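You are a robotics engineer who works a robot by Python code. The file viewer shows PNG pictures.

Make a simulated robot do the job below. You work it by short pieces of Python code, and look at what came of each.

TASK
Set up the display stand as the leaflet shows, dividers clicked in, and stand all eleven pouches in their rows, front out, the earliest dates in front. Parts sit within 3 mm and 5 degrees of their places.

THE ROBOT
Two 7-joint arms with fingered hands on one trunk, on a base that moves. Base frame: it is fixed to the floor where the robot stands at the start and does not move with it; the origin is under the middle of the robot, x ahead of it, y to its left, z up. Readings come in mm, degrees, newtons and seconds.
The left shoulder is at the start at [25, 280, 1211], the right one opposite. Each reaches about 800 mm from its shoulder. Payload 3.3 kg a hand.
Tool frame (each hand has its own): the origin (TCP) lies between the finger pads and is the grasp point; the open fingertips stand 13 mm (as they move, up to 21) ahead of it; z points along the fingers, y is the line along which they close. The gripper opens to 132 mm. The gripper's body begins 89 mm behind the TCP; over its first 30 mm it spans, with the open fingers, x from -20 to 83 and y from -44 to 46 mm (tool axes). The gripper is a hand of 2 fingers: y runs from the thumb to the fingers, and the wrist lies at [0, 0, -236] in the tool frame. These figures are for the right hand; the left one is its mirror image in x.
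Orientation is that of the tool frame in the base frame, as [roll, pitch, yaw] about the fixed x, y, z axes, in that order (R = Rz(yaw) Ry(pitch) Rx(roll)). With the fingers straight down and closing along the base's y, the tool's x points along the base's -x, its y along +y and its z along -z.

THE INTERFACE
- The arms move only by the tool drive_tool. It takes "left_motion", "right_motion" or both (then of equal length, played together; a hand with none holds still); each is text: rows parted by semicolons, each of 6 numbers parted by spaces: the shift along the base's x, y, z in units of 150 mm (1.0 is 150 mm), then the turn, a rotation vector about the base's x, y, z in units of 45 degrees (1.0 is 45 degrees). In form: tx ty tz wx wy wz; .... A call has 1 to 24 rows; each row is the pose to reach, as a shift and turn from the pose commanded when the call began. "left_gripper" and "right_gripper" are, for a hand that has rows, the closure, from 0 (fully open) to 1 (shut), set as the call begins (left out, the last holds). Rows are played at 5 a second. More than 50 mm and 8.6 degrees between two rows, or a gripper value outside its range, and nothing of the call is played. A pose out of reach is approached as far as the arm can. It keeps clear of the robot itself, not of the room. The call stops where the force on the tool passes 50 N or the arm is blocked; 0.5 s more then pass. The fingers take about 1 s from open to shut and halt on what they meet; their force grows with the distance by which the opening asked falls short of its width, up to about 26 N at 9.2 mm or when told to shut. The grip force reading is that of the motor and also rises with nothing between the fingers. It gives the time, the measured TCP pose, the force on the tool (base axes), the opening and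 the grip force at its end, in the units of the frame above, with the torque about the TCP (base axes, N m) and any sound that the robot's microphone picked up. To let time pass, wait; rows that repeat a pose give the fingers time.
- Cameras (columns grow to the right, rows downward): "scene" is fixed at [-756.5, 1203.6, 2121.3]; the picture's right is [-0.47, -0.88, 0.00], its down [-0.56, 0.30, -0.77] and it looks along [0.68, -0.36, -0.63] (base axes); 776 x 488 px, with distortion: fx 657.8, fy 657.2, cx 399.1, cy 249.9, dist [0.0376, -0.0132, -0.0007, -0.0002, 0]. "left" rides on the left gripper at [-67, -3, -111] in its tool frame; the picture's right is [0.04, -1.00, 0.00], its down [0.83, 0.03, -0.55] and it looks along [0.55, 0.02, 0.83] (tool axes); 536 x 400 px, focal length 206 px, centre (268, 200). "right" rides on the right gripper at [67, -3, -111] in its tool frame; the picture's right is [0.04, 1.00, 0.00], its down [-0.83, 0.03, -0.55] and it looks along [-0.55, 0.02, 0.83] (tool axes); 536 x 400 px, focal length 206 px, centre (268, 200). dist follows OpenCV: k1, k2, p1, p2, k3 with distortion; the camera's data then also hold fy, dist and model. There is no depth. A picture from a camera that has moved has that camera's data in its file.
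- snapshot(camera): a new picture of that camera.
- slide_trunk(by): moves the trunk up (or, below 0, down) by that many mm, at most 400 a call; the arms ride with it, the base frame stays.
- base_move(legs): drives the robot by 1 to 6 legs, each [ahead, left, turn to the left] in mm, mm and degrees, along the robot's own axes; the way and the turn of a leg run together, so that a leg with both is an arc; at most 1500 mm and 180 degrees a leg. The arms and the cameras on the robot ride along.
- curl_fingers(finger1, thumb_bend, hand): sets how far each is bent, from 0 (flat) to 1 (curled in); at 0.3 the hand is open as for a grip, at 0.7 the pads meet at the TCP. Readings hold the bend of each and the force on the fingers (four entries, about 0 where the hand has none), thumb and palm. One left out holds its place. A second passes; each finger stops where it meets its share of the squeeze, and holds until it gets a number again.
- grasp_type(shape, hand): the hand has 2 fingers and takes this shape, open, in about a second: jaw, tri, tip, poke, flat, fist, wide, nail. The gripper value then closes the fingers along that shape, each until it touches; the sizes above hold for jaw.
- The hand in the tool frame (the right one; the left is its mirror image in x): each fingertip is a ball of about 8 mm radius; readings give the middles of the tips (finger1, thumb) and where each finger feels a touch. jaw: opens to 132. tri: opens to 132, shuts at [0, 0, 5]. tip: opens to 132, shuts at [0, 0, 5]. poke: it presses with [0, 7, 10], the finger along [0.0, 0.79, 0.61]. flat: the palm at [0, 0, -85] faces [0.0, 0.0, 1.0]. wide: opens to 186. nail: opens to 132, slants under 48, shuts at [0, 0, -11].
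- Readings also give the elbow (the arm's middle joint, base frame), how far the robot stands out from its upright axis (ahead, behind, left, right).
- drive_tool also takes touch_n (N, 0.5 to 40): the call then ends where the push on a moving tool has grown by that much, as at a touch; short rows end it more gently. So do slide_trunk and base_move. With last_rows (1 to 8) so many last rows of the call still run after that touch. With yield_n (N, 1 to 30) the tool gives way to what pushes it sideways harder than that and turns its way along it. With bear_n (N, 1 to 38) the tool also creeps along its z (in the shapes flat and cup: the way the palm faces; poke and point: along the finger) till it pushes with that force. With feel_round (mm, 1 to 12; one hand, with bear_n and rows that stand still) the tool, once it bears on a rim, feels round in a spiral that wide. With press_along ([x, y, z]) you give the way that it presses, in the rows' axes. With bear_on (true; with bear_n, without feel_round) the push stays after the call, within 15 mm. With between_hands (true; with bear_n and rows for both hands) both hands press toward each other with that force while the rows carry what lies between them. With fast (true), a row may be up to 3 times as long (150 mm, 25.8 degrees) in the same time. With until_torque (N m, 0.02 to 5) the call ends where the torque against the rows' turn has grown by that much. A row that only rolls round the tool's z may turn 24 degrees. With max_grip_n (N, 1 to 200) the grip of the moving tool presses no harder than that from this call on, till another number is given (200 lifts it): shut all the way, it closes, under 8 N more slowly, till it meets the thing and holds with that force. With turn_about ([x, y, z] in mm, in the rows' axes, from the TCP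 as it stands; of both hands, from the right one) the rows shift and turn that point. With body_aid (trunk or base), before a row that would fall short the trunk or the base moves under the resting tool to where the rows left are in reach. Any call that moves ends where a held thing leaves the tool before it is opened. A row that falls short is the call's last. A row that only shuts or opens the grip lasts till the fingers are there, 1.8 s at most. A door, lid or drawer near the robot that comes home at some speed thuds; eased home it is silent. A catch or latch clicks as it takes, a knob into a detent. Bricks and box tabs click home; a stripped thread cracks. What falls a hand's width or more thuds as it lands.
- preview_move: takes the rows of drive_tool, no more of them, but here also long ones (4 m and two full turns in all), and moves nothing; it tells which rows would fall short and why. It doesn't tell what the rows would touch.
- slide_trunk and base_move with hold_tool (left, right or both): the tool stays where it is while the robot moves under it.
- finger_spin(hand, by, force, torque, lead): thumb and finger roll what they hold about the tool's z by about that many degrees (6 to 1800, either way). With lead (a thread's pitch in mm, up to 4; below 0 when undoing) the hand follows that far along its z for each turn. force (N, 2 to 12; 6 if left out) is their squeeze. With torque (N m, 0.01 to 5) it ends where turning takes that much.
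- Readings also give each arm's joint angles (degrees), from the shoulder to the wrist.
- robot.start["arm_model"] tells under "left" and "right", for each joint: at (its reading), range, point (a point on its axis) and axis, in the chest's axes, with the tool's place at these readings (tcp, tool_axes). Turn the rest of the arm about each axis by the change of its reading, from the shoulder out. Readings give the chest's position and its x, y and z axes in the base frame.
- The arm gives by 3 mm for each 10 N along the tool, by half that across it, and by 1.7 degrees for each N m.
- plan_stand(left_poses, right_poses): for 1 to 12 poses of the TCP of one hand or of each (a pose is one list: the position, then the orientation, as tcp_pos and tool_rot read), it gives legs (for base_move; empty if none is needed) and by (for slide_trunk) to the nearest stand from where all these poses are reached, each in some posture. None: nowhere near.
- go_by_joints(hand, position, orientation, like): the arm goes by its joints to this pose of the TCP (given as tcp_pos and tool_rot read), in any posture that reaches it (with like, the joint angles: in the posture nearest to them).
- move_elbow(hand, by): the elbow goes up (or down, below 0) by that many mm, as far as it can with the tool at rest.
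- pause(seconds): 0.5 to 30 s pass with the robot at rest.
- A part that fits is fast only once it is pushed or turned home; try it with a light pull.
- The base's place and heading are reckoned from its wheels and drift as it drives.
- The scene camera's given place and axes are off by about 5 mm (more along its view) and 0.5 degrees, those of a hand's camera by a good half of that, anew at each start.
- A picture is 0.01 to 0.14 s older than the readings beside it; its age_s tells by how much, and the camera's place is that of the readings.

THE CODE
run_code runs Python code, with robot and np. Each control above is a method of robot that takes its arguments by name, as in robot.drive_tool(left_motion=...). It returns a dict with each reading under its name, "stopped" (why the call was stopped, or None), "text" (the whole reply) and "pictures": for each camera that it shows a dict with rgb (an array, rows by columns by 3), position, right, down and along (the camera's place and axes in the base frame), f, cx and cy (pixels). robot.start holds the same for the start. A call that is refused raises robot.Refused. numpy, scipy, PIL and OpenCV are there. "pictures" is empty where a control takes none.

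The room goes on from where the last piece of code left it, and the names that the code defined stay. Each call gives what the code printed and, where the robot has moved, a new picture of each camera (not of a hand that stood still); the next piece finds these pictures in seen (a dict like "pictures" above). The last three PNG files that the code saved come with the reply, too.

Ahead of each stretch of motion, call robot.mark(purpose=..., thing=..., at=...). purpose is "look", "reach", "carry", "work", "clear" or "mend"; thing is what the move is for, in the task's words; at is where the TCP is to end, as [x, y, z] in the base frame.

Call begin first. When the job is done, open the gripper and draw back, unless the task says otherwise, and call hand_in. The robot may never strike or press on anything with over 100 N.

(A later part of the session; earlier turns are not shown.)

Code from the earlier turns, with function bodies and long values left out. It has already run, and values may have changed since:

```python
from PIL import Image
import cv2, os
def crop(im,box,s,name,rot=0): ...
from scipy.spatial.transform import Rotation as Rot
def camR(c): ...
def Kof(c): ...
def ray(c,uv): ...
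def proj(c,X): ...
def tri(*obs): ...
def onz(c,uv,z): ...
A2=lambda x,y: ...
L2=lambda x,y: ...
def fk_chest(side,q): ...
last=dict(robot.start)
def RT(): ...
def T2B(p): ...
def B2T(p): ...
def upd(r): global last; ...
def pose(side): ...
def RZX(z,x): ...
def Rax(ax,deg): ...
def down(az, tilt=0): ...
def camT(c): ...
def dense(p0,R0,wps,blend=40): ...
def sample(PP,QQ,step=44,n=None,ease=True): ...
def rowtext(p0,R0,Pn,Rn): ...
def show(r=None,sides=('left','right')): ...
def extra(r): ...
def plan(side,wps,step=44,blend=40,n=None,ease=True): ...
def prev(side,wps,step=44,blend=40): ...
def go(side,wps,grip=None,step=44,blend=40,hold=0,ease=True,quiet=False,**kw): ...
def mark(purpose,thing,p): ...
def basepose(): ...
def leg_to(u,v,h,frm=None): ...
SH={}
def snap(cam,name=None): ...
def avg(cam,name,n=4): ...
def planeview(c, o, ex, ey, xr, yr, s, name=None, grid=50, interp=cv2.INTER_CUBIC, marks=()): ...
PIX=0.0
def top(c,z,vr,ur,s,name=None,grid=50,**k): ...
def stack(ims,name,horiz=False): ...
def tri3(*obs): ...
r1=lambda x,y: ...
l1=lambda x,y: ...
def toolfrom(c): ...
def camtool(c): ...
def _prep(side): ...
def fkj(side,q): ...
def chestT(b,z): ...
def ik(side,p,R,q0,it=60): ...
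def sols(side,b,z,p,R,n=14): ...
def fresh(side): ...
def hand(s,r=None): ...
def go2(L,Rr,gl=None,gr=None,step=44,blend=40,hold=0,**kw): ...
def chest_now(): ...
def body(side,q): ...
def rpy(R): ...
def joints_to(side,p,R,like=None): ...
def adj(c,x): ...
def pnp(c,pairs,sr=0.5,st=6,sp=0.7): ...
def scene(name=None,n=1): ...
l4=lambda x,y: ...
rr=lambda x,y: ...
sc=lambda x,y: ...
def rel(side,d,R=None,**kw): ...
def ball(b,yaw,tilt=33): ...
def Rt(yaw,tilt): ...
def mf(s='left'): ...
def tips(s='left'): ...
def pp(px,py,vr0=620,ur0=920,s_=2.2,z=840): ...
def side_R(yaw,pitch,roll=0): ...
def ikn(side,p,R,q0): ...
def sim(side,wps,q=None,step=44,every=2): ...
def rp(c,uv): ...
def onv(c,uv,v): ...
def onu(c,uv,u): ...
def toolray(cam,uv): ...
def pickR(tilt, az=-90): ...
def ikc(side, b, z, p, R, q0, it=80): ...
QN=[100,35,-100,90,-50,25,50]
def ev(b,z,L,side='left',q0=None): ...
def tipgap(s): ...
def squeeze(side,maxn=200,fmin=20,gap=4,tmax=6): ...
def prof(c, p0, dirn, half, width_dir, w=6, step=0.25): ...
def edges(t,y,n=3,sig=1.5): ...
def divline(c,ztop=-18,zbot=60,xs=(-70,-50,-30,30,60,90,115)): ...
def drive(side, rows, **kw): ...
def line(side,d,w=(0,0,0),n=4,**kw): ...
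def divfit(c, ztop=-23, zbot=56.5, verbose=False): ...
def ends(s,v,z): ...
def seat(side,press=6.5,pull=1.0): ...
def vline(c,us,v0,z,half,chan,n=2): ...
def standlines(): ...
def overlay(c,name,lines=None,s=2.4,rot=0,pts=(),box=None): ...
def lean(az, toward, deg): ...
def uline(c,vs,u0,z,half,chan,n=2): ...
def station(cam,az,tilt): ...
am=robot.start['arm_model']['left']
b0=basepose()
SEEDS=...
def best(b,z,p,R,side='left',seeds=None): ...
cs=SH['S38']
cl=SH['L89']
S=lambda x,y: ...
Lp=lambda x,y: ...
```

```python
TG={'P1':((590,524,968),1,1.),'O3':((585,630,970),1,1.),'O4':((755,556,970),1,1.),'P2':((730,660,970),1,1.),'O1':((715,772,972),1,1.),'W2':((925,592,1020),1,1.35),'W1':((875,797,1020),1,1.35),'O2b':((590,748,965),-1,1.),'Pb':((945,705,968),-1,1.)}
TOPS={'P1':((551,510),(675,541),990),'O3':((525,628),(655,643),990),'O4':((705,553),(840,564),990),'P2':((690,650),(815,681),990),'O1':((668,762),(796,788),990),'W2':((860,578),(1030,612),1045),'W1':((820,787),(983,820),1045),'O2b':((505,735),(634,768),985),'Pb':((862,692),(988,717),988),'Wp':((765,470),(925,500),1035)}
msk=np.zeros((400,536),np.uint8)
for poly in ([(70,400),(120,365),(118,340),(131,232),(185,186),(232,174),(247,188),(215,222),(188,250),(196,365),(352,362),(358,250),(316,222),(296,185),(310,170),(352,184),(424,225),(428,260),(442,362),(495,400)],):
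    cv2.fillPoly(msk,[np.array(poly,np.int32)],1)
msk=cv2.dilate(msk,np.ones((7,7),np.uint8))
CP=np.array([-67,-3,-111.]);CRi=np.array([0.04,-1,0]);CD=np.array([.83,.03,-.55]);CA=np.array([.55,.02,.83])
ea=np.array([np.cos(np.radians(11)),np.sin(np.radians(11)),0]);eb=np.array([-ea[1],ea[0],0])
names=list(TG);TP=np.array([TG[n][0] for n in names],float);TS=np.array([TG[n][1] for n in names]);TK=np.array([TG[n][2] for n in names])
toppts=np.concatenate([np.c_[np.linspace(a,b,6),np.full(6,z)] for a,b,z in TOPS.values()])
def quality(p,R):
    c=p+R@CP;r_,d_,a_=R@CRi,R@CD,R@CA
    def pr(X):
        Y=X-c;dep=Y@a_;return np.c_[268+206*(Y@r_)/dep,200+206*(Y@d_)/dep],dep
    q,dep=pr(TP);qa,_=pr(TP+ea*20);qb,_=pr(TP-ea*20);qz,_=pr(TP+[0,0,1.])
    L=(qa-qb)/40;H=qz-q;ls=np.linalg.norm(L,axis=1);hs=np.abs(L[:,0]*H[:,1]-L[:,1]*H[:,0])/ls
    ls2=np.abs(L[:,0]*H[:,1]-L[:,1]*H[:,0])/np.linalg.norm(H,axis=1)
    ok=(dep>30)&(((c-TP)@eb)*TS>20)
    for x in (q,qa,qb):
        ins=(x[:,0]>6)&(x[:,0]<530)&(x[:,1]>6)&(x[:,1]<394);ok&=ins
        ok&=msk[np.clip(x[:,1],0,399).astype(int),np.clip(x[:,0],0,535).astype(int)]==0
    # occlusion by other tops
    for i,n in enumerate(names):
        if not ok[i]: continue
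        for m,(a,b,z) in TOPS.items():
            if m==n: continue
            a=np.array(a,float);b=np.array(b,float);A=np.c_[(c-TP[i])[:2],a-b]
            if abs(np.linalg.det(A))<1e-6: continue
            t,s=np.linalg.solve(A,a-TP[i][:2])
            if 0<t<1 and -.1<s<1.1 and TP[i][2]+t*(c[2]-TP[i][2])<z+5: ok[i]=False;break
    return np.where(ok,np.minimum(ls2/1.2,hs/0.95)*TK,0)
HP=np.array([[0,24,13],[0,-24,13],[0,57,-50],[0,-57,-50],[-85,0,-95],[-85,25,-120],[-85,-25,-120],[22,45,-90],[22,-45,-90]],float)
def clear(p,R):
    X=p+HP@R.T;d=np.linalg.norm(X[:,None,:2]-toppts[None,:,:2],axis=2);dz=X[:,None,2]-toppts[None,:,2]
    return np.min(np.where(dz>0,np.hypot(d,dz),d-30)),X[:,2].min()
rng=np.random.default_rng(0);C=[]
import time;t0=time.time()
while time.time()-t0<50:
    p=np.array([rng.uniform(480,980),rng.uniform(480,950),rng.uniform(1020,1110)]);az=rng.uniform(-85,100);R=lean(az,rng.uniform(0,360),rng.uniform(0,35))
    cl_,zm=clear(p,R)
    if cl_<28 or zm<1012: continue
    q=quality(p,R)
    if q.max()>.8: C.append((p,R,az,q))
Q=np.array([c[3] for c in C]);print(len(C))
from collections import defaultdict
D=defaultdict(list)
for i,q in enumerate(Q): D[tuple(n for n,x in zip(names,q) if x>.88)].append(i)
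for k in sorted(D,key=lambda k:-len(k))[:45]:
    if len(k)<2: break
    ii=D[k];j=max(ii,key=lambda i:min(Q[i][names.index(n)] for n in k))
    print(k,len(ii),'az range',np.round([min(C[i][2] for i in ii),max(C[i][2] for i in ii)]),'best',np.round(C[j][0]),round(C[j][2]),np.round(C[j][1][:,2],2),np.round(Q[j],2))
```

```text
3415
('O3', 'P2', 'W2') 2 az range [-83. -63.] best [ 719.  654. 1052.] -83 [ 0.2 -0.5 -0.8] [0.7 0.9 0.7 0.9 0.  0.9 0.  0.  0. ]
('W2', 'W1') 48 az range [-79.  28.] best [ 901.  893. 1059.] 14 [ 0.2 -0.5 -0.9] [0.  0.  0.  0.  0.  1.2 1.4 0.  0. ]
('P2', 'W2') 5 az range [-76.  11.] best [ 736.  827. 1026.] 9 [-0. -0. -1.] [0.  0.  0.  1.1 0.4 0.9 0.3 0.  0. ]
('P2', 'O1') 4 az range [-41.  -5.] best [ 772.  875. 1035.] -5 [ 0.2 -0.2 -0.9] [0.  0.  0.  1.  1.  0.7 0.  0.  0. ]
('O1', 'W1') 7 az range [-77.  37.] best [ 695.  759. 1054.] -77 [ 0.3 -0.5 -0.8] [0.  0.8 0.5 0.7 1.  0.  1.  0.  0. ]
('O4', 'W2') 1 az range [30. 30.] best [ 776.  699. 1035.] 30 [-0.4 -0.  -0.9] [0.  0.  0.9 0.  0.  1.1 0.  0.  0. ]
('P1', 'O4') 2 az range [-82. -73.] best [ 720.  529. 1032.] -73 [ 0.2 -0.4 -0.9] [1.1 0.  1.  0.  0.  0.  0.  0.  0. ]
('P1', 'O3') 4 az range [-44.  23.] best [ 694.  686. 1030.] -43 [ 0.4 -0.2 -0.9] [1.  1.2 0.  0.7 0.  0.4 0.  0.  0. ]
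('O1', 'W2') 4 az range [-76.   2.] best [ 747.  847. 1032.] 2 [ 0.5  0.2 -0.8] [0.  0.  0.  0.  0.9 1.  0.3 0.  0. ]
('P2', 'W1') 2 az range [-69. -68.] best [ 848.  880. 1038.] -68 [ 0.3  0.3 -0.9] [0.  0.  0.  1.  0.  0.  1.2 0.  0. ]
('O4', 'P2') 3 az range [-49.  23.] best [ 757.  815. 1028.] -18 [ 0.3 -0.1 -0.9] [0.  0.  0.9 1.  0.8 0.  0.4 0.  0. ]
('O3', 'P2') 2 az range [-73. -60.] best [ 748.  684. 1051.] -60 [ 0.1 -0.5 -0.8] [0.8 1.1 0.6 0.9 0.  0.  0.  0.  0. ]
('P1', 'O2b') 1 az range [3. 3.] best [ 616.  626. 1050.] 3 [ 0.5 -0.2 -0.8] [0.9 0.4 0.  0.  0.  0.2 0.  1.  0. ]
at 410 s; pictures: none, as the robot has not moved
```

```python
from scipy.optimize import minimize
def opt(keys,az0,p0,azr=25,n=2500,seed=0,tmax=33):
    rng=np.random.default_rng(seed);ii=[names.index(k) for k in keys];bestv=-1;x=np.r_[p0,az0,0,0];sig=np.array([60,60,20,20,15,15.])
    def mk(x):
        return x[:3],lean(x[3],np.degrees(np.arctan2(x[5],x[4])),np.hypot(x[4],x[5]))
    for k in range(n):
        y=x+sig*rng.normal(size=6)*(1-k/n)**2*rng.uniform(.1,1)
        if abs(y[3]-az0)>azr or np.hypot(y[4],y[5])>tmax: continue
        p,R=mk(y);c_,zm=clear(p,R)
        if c_<30 or zm<1015: continue
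        q=quality(p,R)[ii];v=min(q.min(),1.4)+.05*q.mean()-.002*np.hypot(y[4],y[5])
        if v>bestv: bestv=v;x=y
    p,R=mk(x);print(keys,np.round(x),np.round(R[:,2],2),dict(zip(names,np.round(quality(p,R),2).tolist())),np.round(clear(p,R)))
    return p,R
OS={}
OS['Pb10']=opt(['Pb'],10,(900,650,1060));OS['Pb50']=opt(['Pb'],50,(880,650,1040));OS['O2b10']=opt(['O2b'],15,(600,650,1030));OS['O2bP1']=opt(['O2b','P1'],10,(616,626,1050))
OS['both']=opt(['O2b','Pb'],80,(740,700,1040))
OS['A']=opt(['P1','O4'],-70,(720,529,1032));OS['B']=opt(['O3','P2','W2'],-70,(719,654,1052));OS['C']=opt(['O1','W1'],-70,(760,780,1054))
OS['A2']=opt(['P1','O4','W2'],-70,(720,560,1042));OS['B2']=opt(['O3','P2'],-60,(719,654,1052));OS['C2']=opt(['O1','W1','W2'],-60,(800,800,1054))
```

```text
['Pb'] [1004.  522. 1031.   -4.   -1.   -2.] [ 0.  0. -1.] {'P1': 0.0, 'O3': 0.0, 'O4': 0.0, 'P2': 0.0, 'O1': 0.0, 'W2': 0.0, 'W1': 0.0, 'O2b': 0.0, 'Pb': 1.42} [  30. 1017.]
['Pb'] [1079.  665. 1040.   56.  -15.  -29.] [ 0.2  0.5 -0.8] {'P1': 0.0, 'O3': 0.0, 'O4': 0.0, 'P2': 0.0, 'O1': 0.0, 'W2': 0.0, 'W1': 0.0, 'O2b': 0.0, 'Pb': 1.35} [  49. 1028.]
['O2b'] [ 682.  613. 1028.   14.  -12.   -4.] [ 0.2  0.1 -1. ] {'P1': 0.0, 'O3': 0.0, 'O4': 0.0, 'P2': 0.0, 'O1': 0.0, 'W2': 0.15, 'W1': 0.0, 'O2b': 1.31, 'Pb': 0.06} [  31. 1015.]
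['O2b', 'P1'] [ 637.  632. 1028.    2.  -32.    4.] [ 0.5 -0.1 -0.8] {'P1': 1.37, 'O3': 0.0, 'O4': 0.0, 'P2': 0.0, 'O1': 0.0, 'W2': 0.18, 'W1': 0.0, 'O2b': 1.37, 'Pb': 0.0} [  30. 1015.]
['O2b', 'Pb'] [ 831.  722. 1049.   89.    6.  -32.] [-0.1  0.5 -0.8] {'P1': 0.0, 'O3': 0.0, 'O4': 0.0, 'P2': 0.0, 'O1': 0.0, 'W2': 0.0, 'W1': 0.0, 'O2b': 0.89, 'Pb': 0.89} [  30. 1036.]
['P1', 'O4'] [ 682.  487. 1026.  -78.   -8.   32.] [ 0.1 -0.5 -0.8] {'P1': 1.29, 'O3': 0.0, 'O4': 1.29, 'P2': 0.0, 'O1': 0.0, 'W2': 0.0, 'W1': 0.0, 'O2b': 0.0, 'Pb': 0.0} [  30. 1015.]
['O3', 'P2', 'W2'] [ 791.  680. 1039.  -58.    3.   30.] [-0.1 -0.5 -0.9] {'P1': 0.66, 'O3': 0.89, 'O4': 0.0, 'P2': 0.91, 'O1': 0.0, 'W2': 0.89, 'W1': 0.0, 'O2b': 0.0, 'Pb': 0.0} [  31. 1020.]
['O1', 'W1'] [ 803.  725. 1029.  -73.  -16.   29.] [ 0.3 -0.5 -0.8] {'P1': 0.72, 'O3': 0.0, 'O4': 0.0, 'P2': 0.97, 'O1': 1.4, 'W2': 0.0, 'W1': 1.69, 'O2b': 0.0, 'Pb': 0.0} [  31. 1015.]
['P1', 'O4', 'W2'] [ 741.  561. 1031.  -73.  -13.   30.] [ 0.2 -0.5 -0.8] {'P1': 1.15, 'O3': 0.0, 'O4': 1.03, 'P2': 0.0, 'O1': 0.0, 'W2': 1.09, 'W1': 0.0, 'O2b': 0.0, 'Pb': 0.0} [  31. 1018.]
['O3', 'P2'] [ 692.  585. 1027.  -77.   -6.   32.] [ 0.1 -0.5 -0.8] {'P1': 0.87, 'O3': 1.31, 'O4': 0.9, 'P2': 1.31, 'O1': 0.0, 'W2': 0.0, 'W1': 0.0, 'O2b': 0.0, 'Pb': 0.0} [  41. 1016.]
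['O1', 'W1', 'W2'] [ 866.  833. 1080.  -53.  -15.    8.] [ 0.3 -0.1 -1. ] {'P1': 0.0, 'O3': 0.0, 'O4': 0.64, 'P2': 0.71, 'O1': 0.71, 'W2': 0.71, 'W1': 0.95, 'O2b': 0.0, 'Pb': 0.0} [  30. 1064.]
at 410 s; pictures: none, as the robot has not moved
```

```python
def shoulder(b,z):
    c_,Rc=chestT(b,z);return c_+Rc@np.array([16.8,278,1.4])
def opt2(keys,az0,p0,sh,azr=25,n=3000,seed=0,tmax=33,cmin=32):
    rng=np.random.default_rng(seed);ii=[names.index(k) for k in keys];bestv=-9;x=np.r_[p0,az0,0,0];sig=np.array([60,60,20,20,15,15.])
    def mk(x): return x[:3],lean(x[3],np.degrees(np.arctan2(x[5],x[4])),np.hypot(x[4],x[5]))
    for k in range(n):
        y=x+sig*rng.normal(size=6)*(1-k/n)**2*rng.uniform(.1,1)
        if abs(y[3]-az0)>azr or np.hypot(y[4],y[5])>tmax: continue
        p,R=mk(y);c_,zm=clear(p,R);d=np.linalg.norm(p-236*R[:,2]-sh)
        if c_<cmin or zm<1017 or d>500 or d<260: continue
        q=quality(p,R)[ii];v=min(q.min(),1.4)+.05*q.mean()-.002*np.hypot(y[4],y[5])
        if v>bestv: bestv=v;x=y
    p,R=mk(x);print(keys,np.round(x),np.round(R[:,2],2),{k:v for k,v in zip(names,np.round(quality(p,R),2).tolist()) if v>0},np.round(clear(p,R)))
    return p,R
BL=(285,350,-8);sh=shoulder(BL,1380);print(sh)
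for sd in (0,1): OS['Pb%d'%sd]=opt2(['Pb'],20,(870,600,1080),sh,azr=40,seed=sd)
OS['Pb2']=opt2(['Pb','O2b'],70,(800,700,1060),sh,azr=30)
OS['1']=opt2(['O2b','P1'],10,(637,632,1030),sh)
for k in ['1','C','B2','A2','Pb0','Pb1','Pb2']:
    m,q,_=best(BL,1380,*OS[k]);print(k,m,np.round(q))
```

```text
[ 351.2  621.4 1381. ]
['Pb'] [ 926.  459. 1073.   32.  -24.   23.] [ 0.4 -0.4 -0.8] {'Pb': 0.96} [  32. 1049.]
['Pb'] [ 906.  492. 1073.  -20.  -24.    3.] [ 0.4 -0.1 -0.9] {'Pb': 1.13} [  32. 1059.]
['Pb', 'O2b'] [ 814.  737. 1057.   96.    3.  -33.] [-0.1  0.5 -0.8] {'O2b': 0.89, 'Pb': 0.89} [  44. 1046.]
['O2b', 'P1'] [ 648.  639. 1034.    2.  -16.   10.] [ 0.3 -0.2 -0.9] {'P1': 1.06, 'W2': 0.23, 'O2b': 1.06} [  32. 1017.]
1 10 [  90.   74. -106.  134.  -61.  -22.   65.]
C 40 [  85.   67. -105.   73.  -44.   26.  -51.]
B2 35 [ 77.  70. -96. 109. -46.   8. -32.]
A2 38 [  81.   63. -100.  106.  -42.    2.  -26.]
Pb0 41 [  91.   25. -106.   60.  -43.    6.   81.]
Pb1 26 [  97.   18. -111.   64.  -58.   -5.   36.]
Pb2 0 [  94.   12. -137.   41.  -84.   12.  131.]
at 410 s; pictures: none, as the robot has not moved
```

```python
def up(P,dz): return (P[0]+np.array([0,0,dz]),P[1])
mark('look','dates on the pouches in the tray',OS['Pb1'][0]+[0,0,5])
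r=upd(robot.slide_trunk(by=1380-last['chest position'][2]));print(r['stopped'],last['chest position'])
r=upd(robot.base_move(legs=[leg_to(*BL)]));print(r['stopped'],basepose());show()
def pathclear(side,wps):
    p0,R0,Pn,Rn=plan(side,wps,20,40);return np.round([clear(p,R)[0] for p,R in zip(Pn,Rn)])
W=[up(OS['Pb1'],6)]
print(pathclear('left',W));r=prev('left',W)
```

```text
None [238.8, 185.1, 1379.1]
None [281.6 348.1  -8.1]
t 414.2 stopped: None {}
left p [ 695.4  469.3 1202.2] z [0.168, 0.015, -0.986] x [0.983, 0.077, 0.168] F [ 0.1 -0.   0.2] M [-0.02, 0.04, -0.01] w 32.9 gf 0.0 
   q [119.4, 21.5, -100.1, 109.2, -83.6, 16.4, 99.4] elbow [ 604.1  667.7 1515.1]
right p [ 553.3  -57.5 1166.7] z [0.081, -0.046, -0.996] x [-0.997, -0.012, -0.08] F [-0.2 -0.8 -0.2] M [0.01, 0.02, 0.0] w 29.9 gf 0.0 
   q [127.8, 57.6, -114.9, 127.7, -84.1, 14.5, 57.9] elbow [ 380.6 -183.5 1477.9]
[160. 146. 133. 121. 111. 102.  92.  84.  74.  66.  56.  49.  42.  37.]
7 rows: every row is in reach
left fingertips at the last pose, as now bent (base frame): [[711.0, 725.0, 1072.0], [711.0, 774.0, 1076.0]]
at 414 s; pictures: scene, right, left
```

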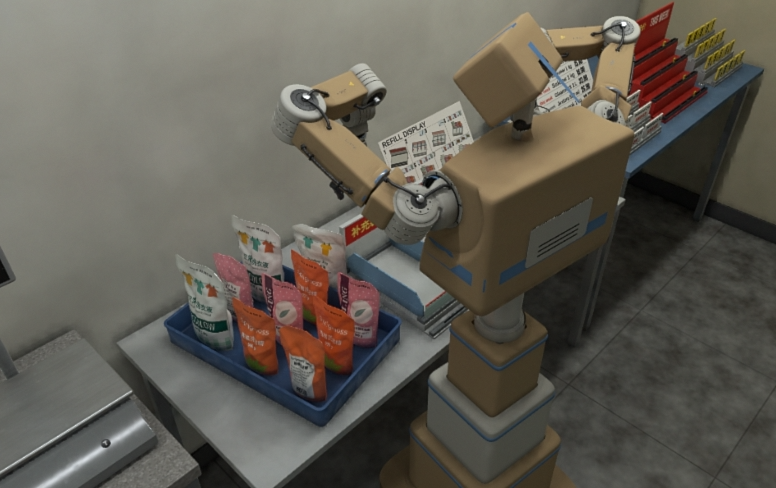

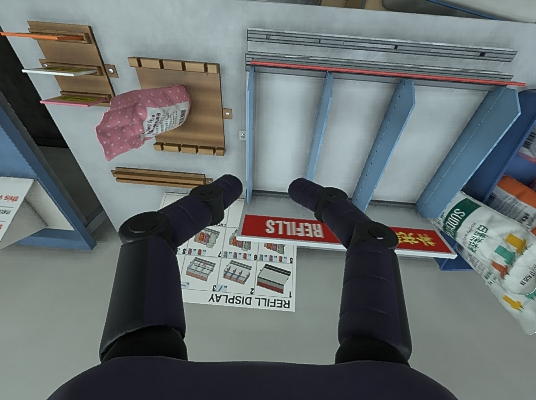

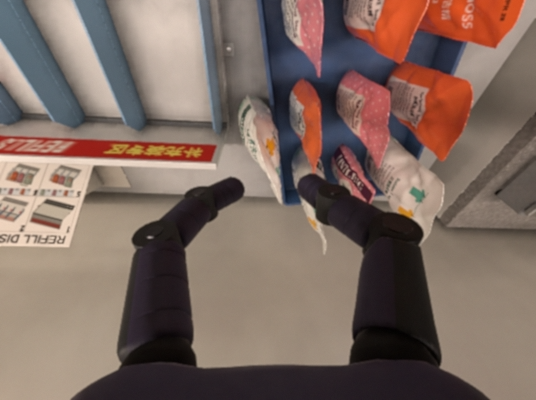

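```python
cl=avg('left','L90',8);cr=avg('right','R38',6)
def datev(c,n,s=7,w=55,h=28,dz=0):
    p,sg,k=TG[n];return planeview(c,np.array(p,float)+[0,0,dz],-ea*sg,(0,0,-1),(-w,w),(-h,h),s,None,0,cv2.INTER_LANCZOS4)
def sharp(I,sig=6,amt=1.5):
    a=np.array(I).astype(np.float32);b=cv2.GaussianBlur(a,(0,0),sig);return Image.fromarray(np.clip(a+amt*(a-b),0,255).astype(np.uint8))
stack([datev(cl,'O2b'),sharp(datev(cl,'O2b'))],'a.png')
Image.fromarray(cl['rgb']).resize((1608,1200),Image.LANCZOS).save('b.png')
Image.fromarray(cr['rgb']).resize((1608,1200),Image.LANCZOS).save('c.png')
print(quality(*pose('left')))
```

```text
[0. 0. 0. 0. 0. 0. 0. 0. 0.]
at 414 s; pictures: a.png, b.png, c.png
```

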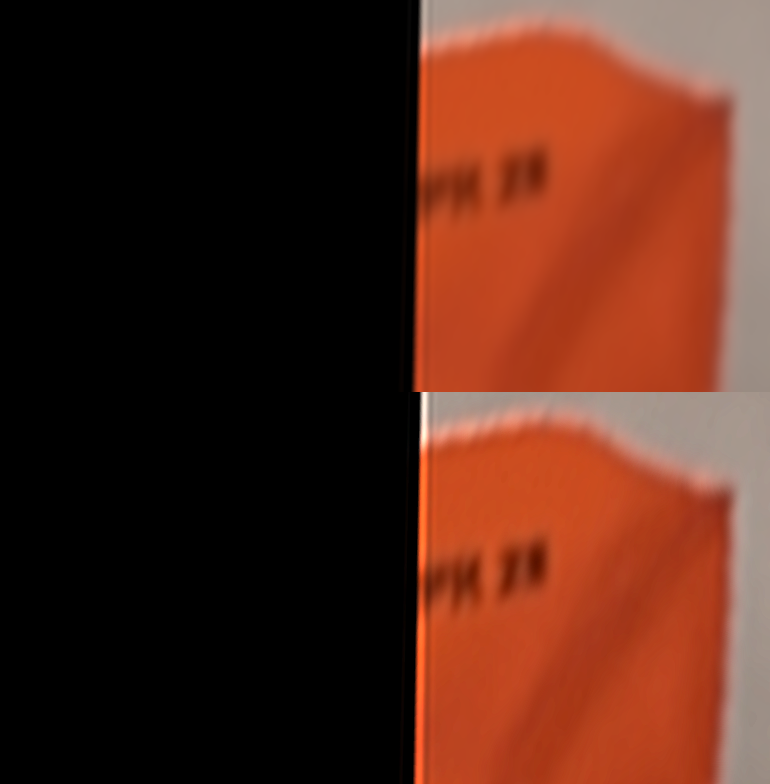

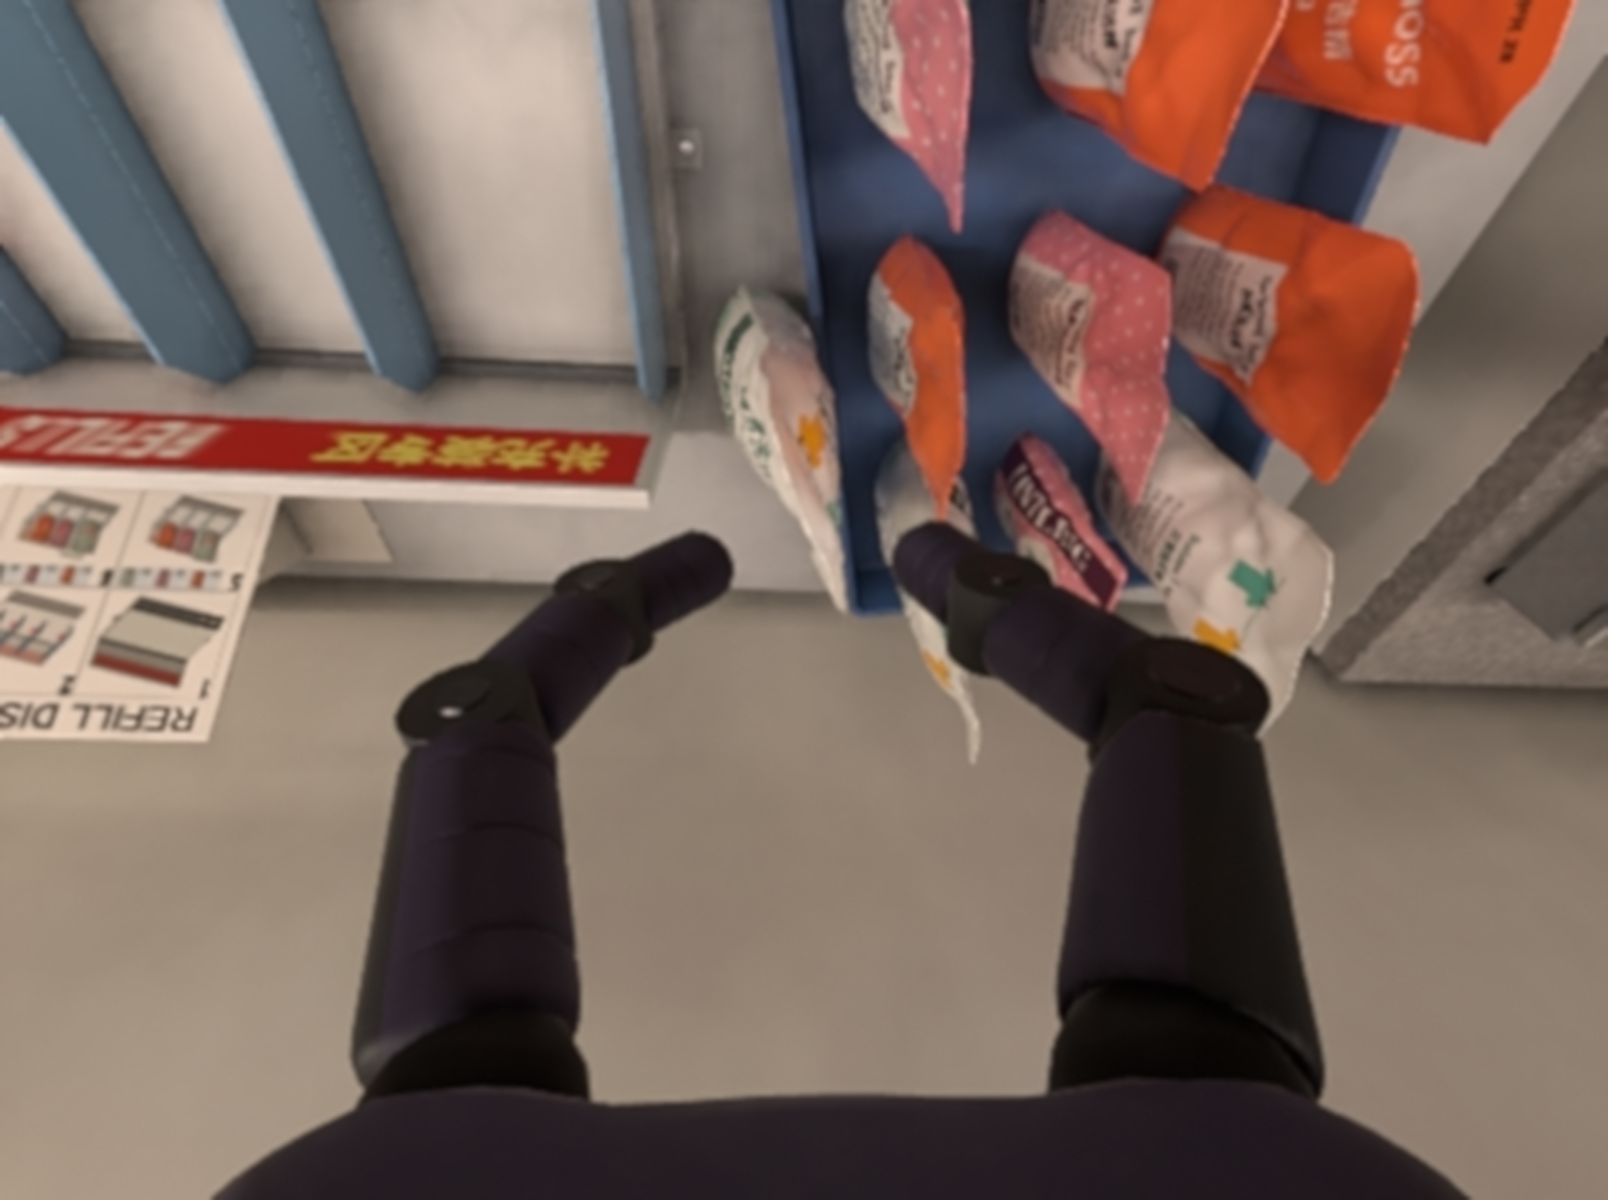

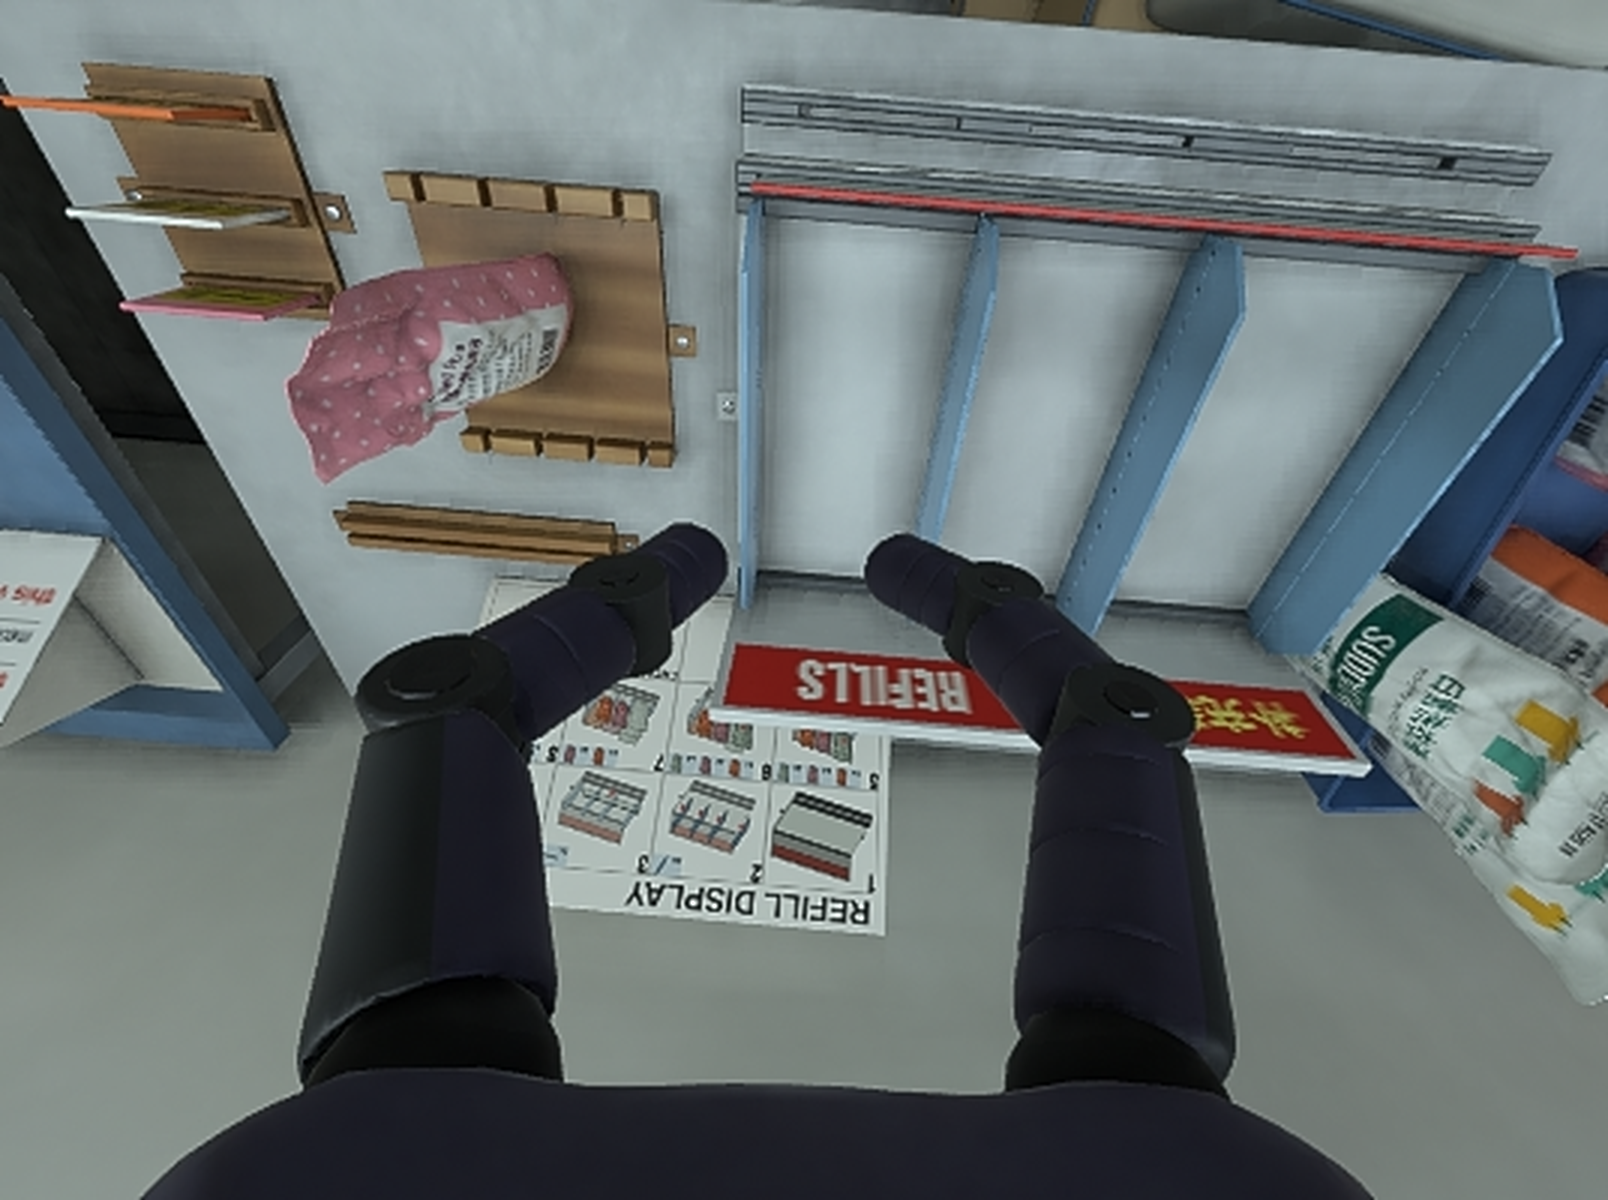

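```python
r=go('left',[up(OS['Pb1'],6)])
cl=avg('left','L91',8)
stack([datev(cl,'Pb'),sharp(datev(cl,'Pb'))],'a.png')
Image.fromarray(cl['rgb']).resize((1608,1200),Image.LANCZOS).save('b.png')
```

```text
>> left joints allow a turn about the tool's z of: [230.0, -340.0]
t 416.1 stopped: None {}
left p [ 905.9  493.  1078.8] z [0.407, -0.056, -0.912] x [0.854, -0.33, 0.402] F [-0.1  0.3  0.1] M [-0.01, -0.01, 0.02] w 32.9 gf 0.2 
   q [101.0, 16.5, -121.8, 66.1, -52.4, 1.1, 42.2] elbow [ 634.8  638.9 1420.4]
at 416 s; pictures: scene, left, a.png, b.png
```

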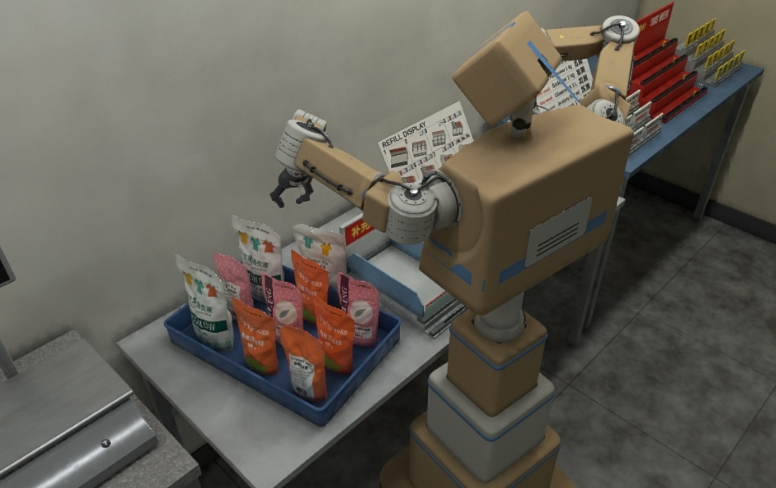

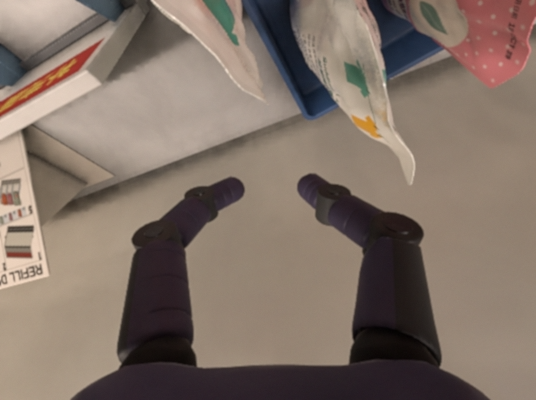

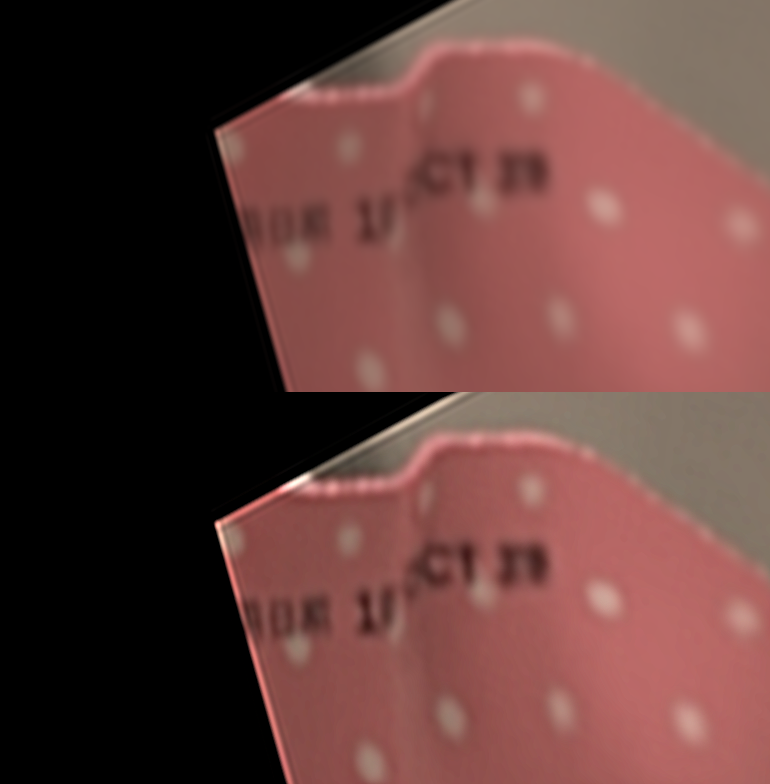

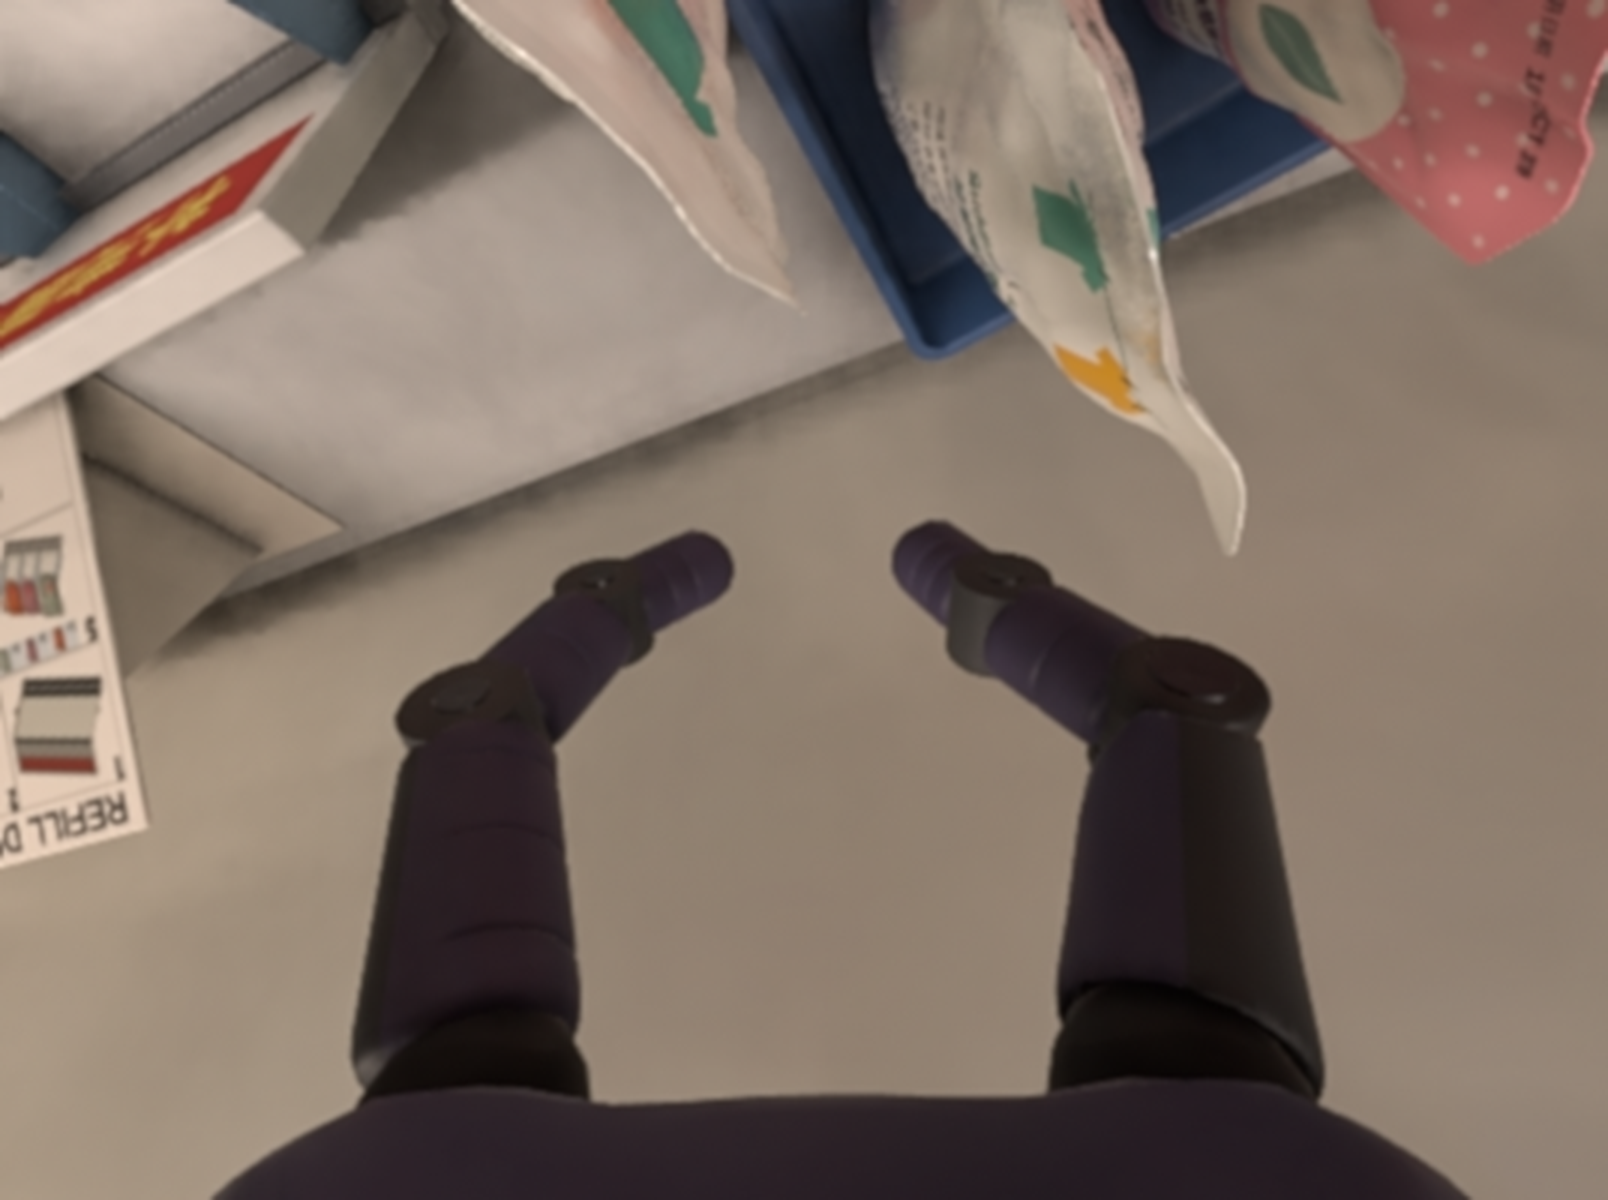

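```python
def favg(cam,n=16):
    cs=[snap(cam) for _ in range(n)];c=cs[-1];c['f32']=np.mean([x['rgb'].astype(np.float32) for x in cs],0);c['rgb']=c['f32'].round().astype(np.uint8);return c
def wiener(im,sig,k):
    H,W=im.shape;pad=24;a=cv2.copyMakeBorder(im,pad,pad,pad,pad,cv2.BORDER_REFLECT)
    fy=np.fft.fftfreq(a.shape[0])[:,None];fx=np.fft.fftfreq(a.shape[1])[None,:];G=np.exp(-2*np.pi**2*sig**2*(fx**2+fy**2))
    return np.real(np.fft.ifft2(np.fft.fft2(a)*G*(1+k)/(G**2+k)))[pad:-pad,pad:-pad].astype(np.float32)
def dview(c,n,s=14,w=(-30,40),h=(-16,12),sig=.75,k=.01,ch=0,off=(0,0,0)):
    p,sg,kk=TG[n];o=np.array(p,float)+off;g=wiener(c['f32'][...,ch],sig,k) if sig else c['f32'][...,ch]
    xs=np.arange(w[0],w[1],1/s);ys=np.arange(h[0],h[1],1/s);X=o+xs[None,:,None]*(-ea*sg)+ys[:,None,None]*np.array([0,0,-1.])
    q=proj(c,X.reshape(-1,3)).reshape(len(ys),len(xs),2).astype(np.float32)-PIX
    im=cv2.remap(g,q[...,0],q[...,1],cv2.INTER_LANCZOS4,borderMode=cv2.BORDER_REPLICATE)
    lo,hi=np.percentile(im,[.2,90]);return Image.fromarray(np.clip((im-lo)/(hi-lo)*235,0,255).astype(np.uint8)).convert('RGB')
cl=favg('left',20);SH['L91']=cl
stack([dview(cl,'Pb',sig=s_,k=k_) for s_,k_ in [(0,0),(.7,.01),(.9,.003)]],'a.png')
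```

```text
at 416 s; pictures: a.png
```

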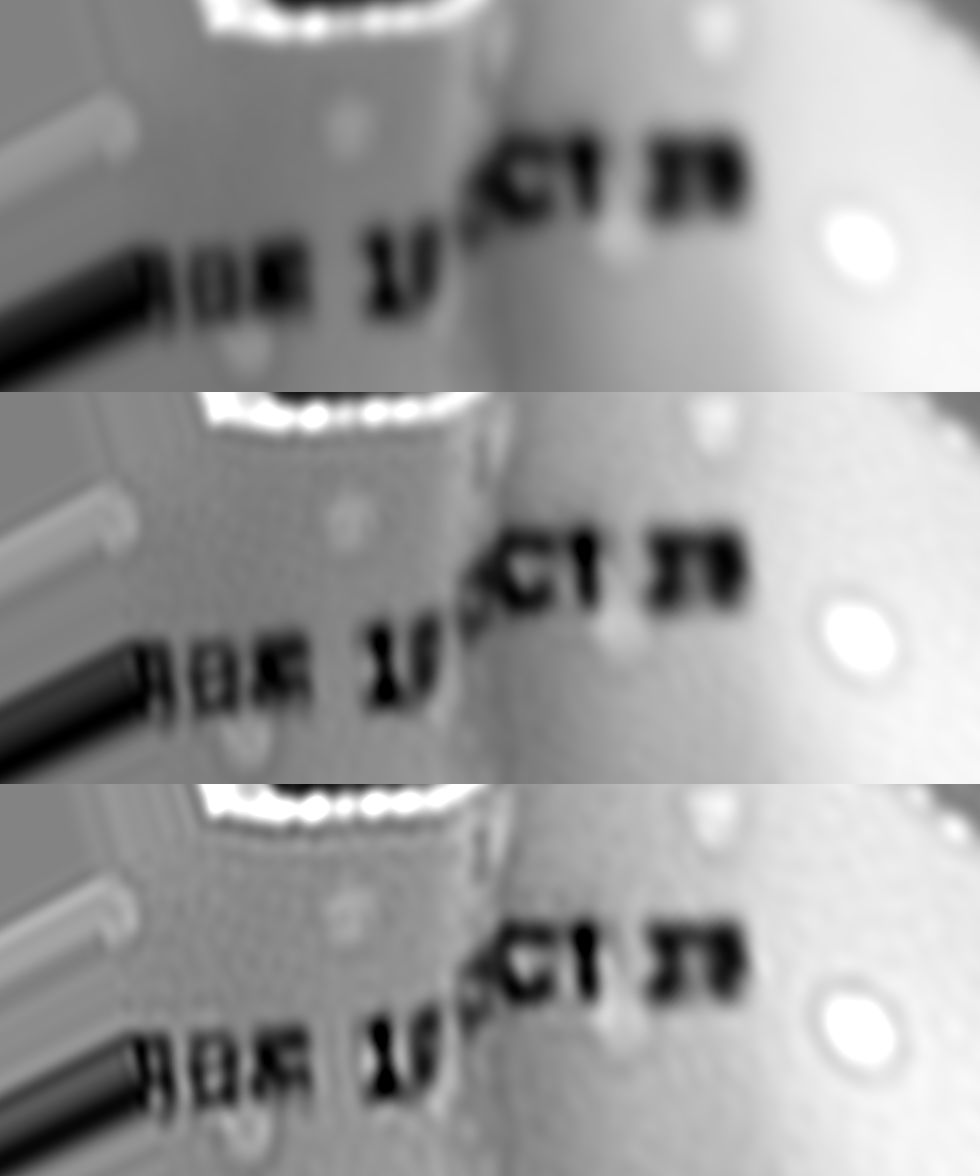

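```python
pA,RA=up(OS['A2'],6)
from scipy.spatial.transform import Slerp
def mixR(R0,R1,t): return Slerp([0,1],Rot.from_matrix([R0,R1]))(t).as_matrix()
W=[(np.array([800,535,1082.]),mixR(pose('left')[1],RA,.55)),(pA,RA)]
pc=pathclear('left',W);print(pc)
if pc.min()>28 and 'every row is in reach' in prev('left',W)['text']:
    r=go('left',W)
    cl=favg('left',16);SH['L92']=cl
    stack([dview(cl,n,s=10,w=(-45,45),h=(-18,16),sig=.8,k=.006) for n in ('P1','O4','W2')],'a.png')
    Image.fromarray(cl['rgb']).rotate(180).resize((1608,1200),Image.LANCZOS).save('b.png')
```

```text
[37. 36. 33. 32. 36. 36. 40. 46. 48. 51. 56. 58. 61. 56. 50. 43. 38. 37.]
9 rows: every row is in reach
left fingertips at the last pose, as now bent (base frame): [[513.0, 746.0, 1031.0], [553.0, 775.0, 1034.0]]
  >> left joints allow a turn about the tool's z of: [150.0, -200.0]
t 418.8 stopped: None {}
left p [ 742.1  560.9 1036.9] z [0.215, -0.504, -0.837] x [0.228, -0.807, 0.545] F [-0.5 -0.  -0.1] M [0.01, 0.01, -0.02] w 32.9 gf 0.2 
   q [98.7, 60.5, -124.2, 107.2, -31.0, 4.7, -20.1] elbow [ 542.1  841.4 1386.6]
at 419 s; pictures: scene, left, a.png, b.png
```

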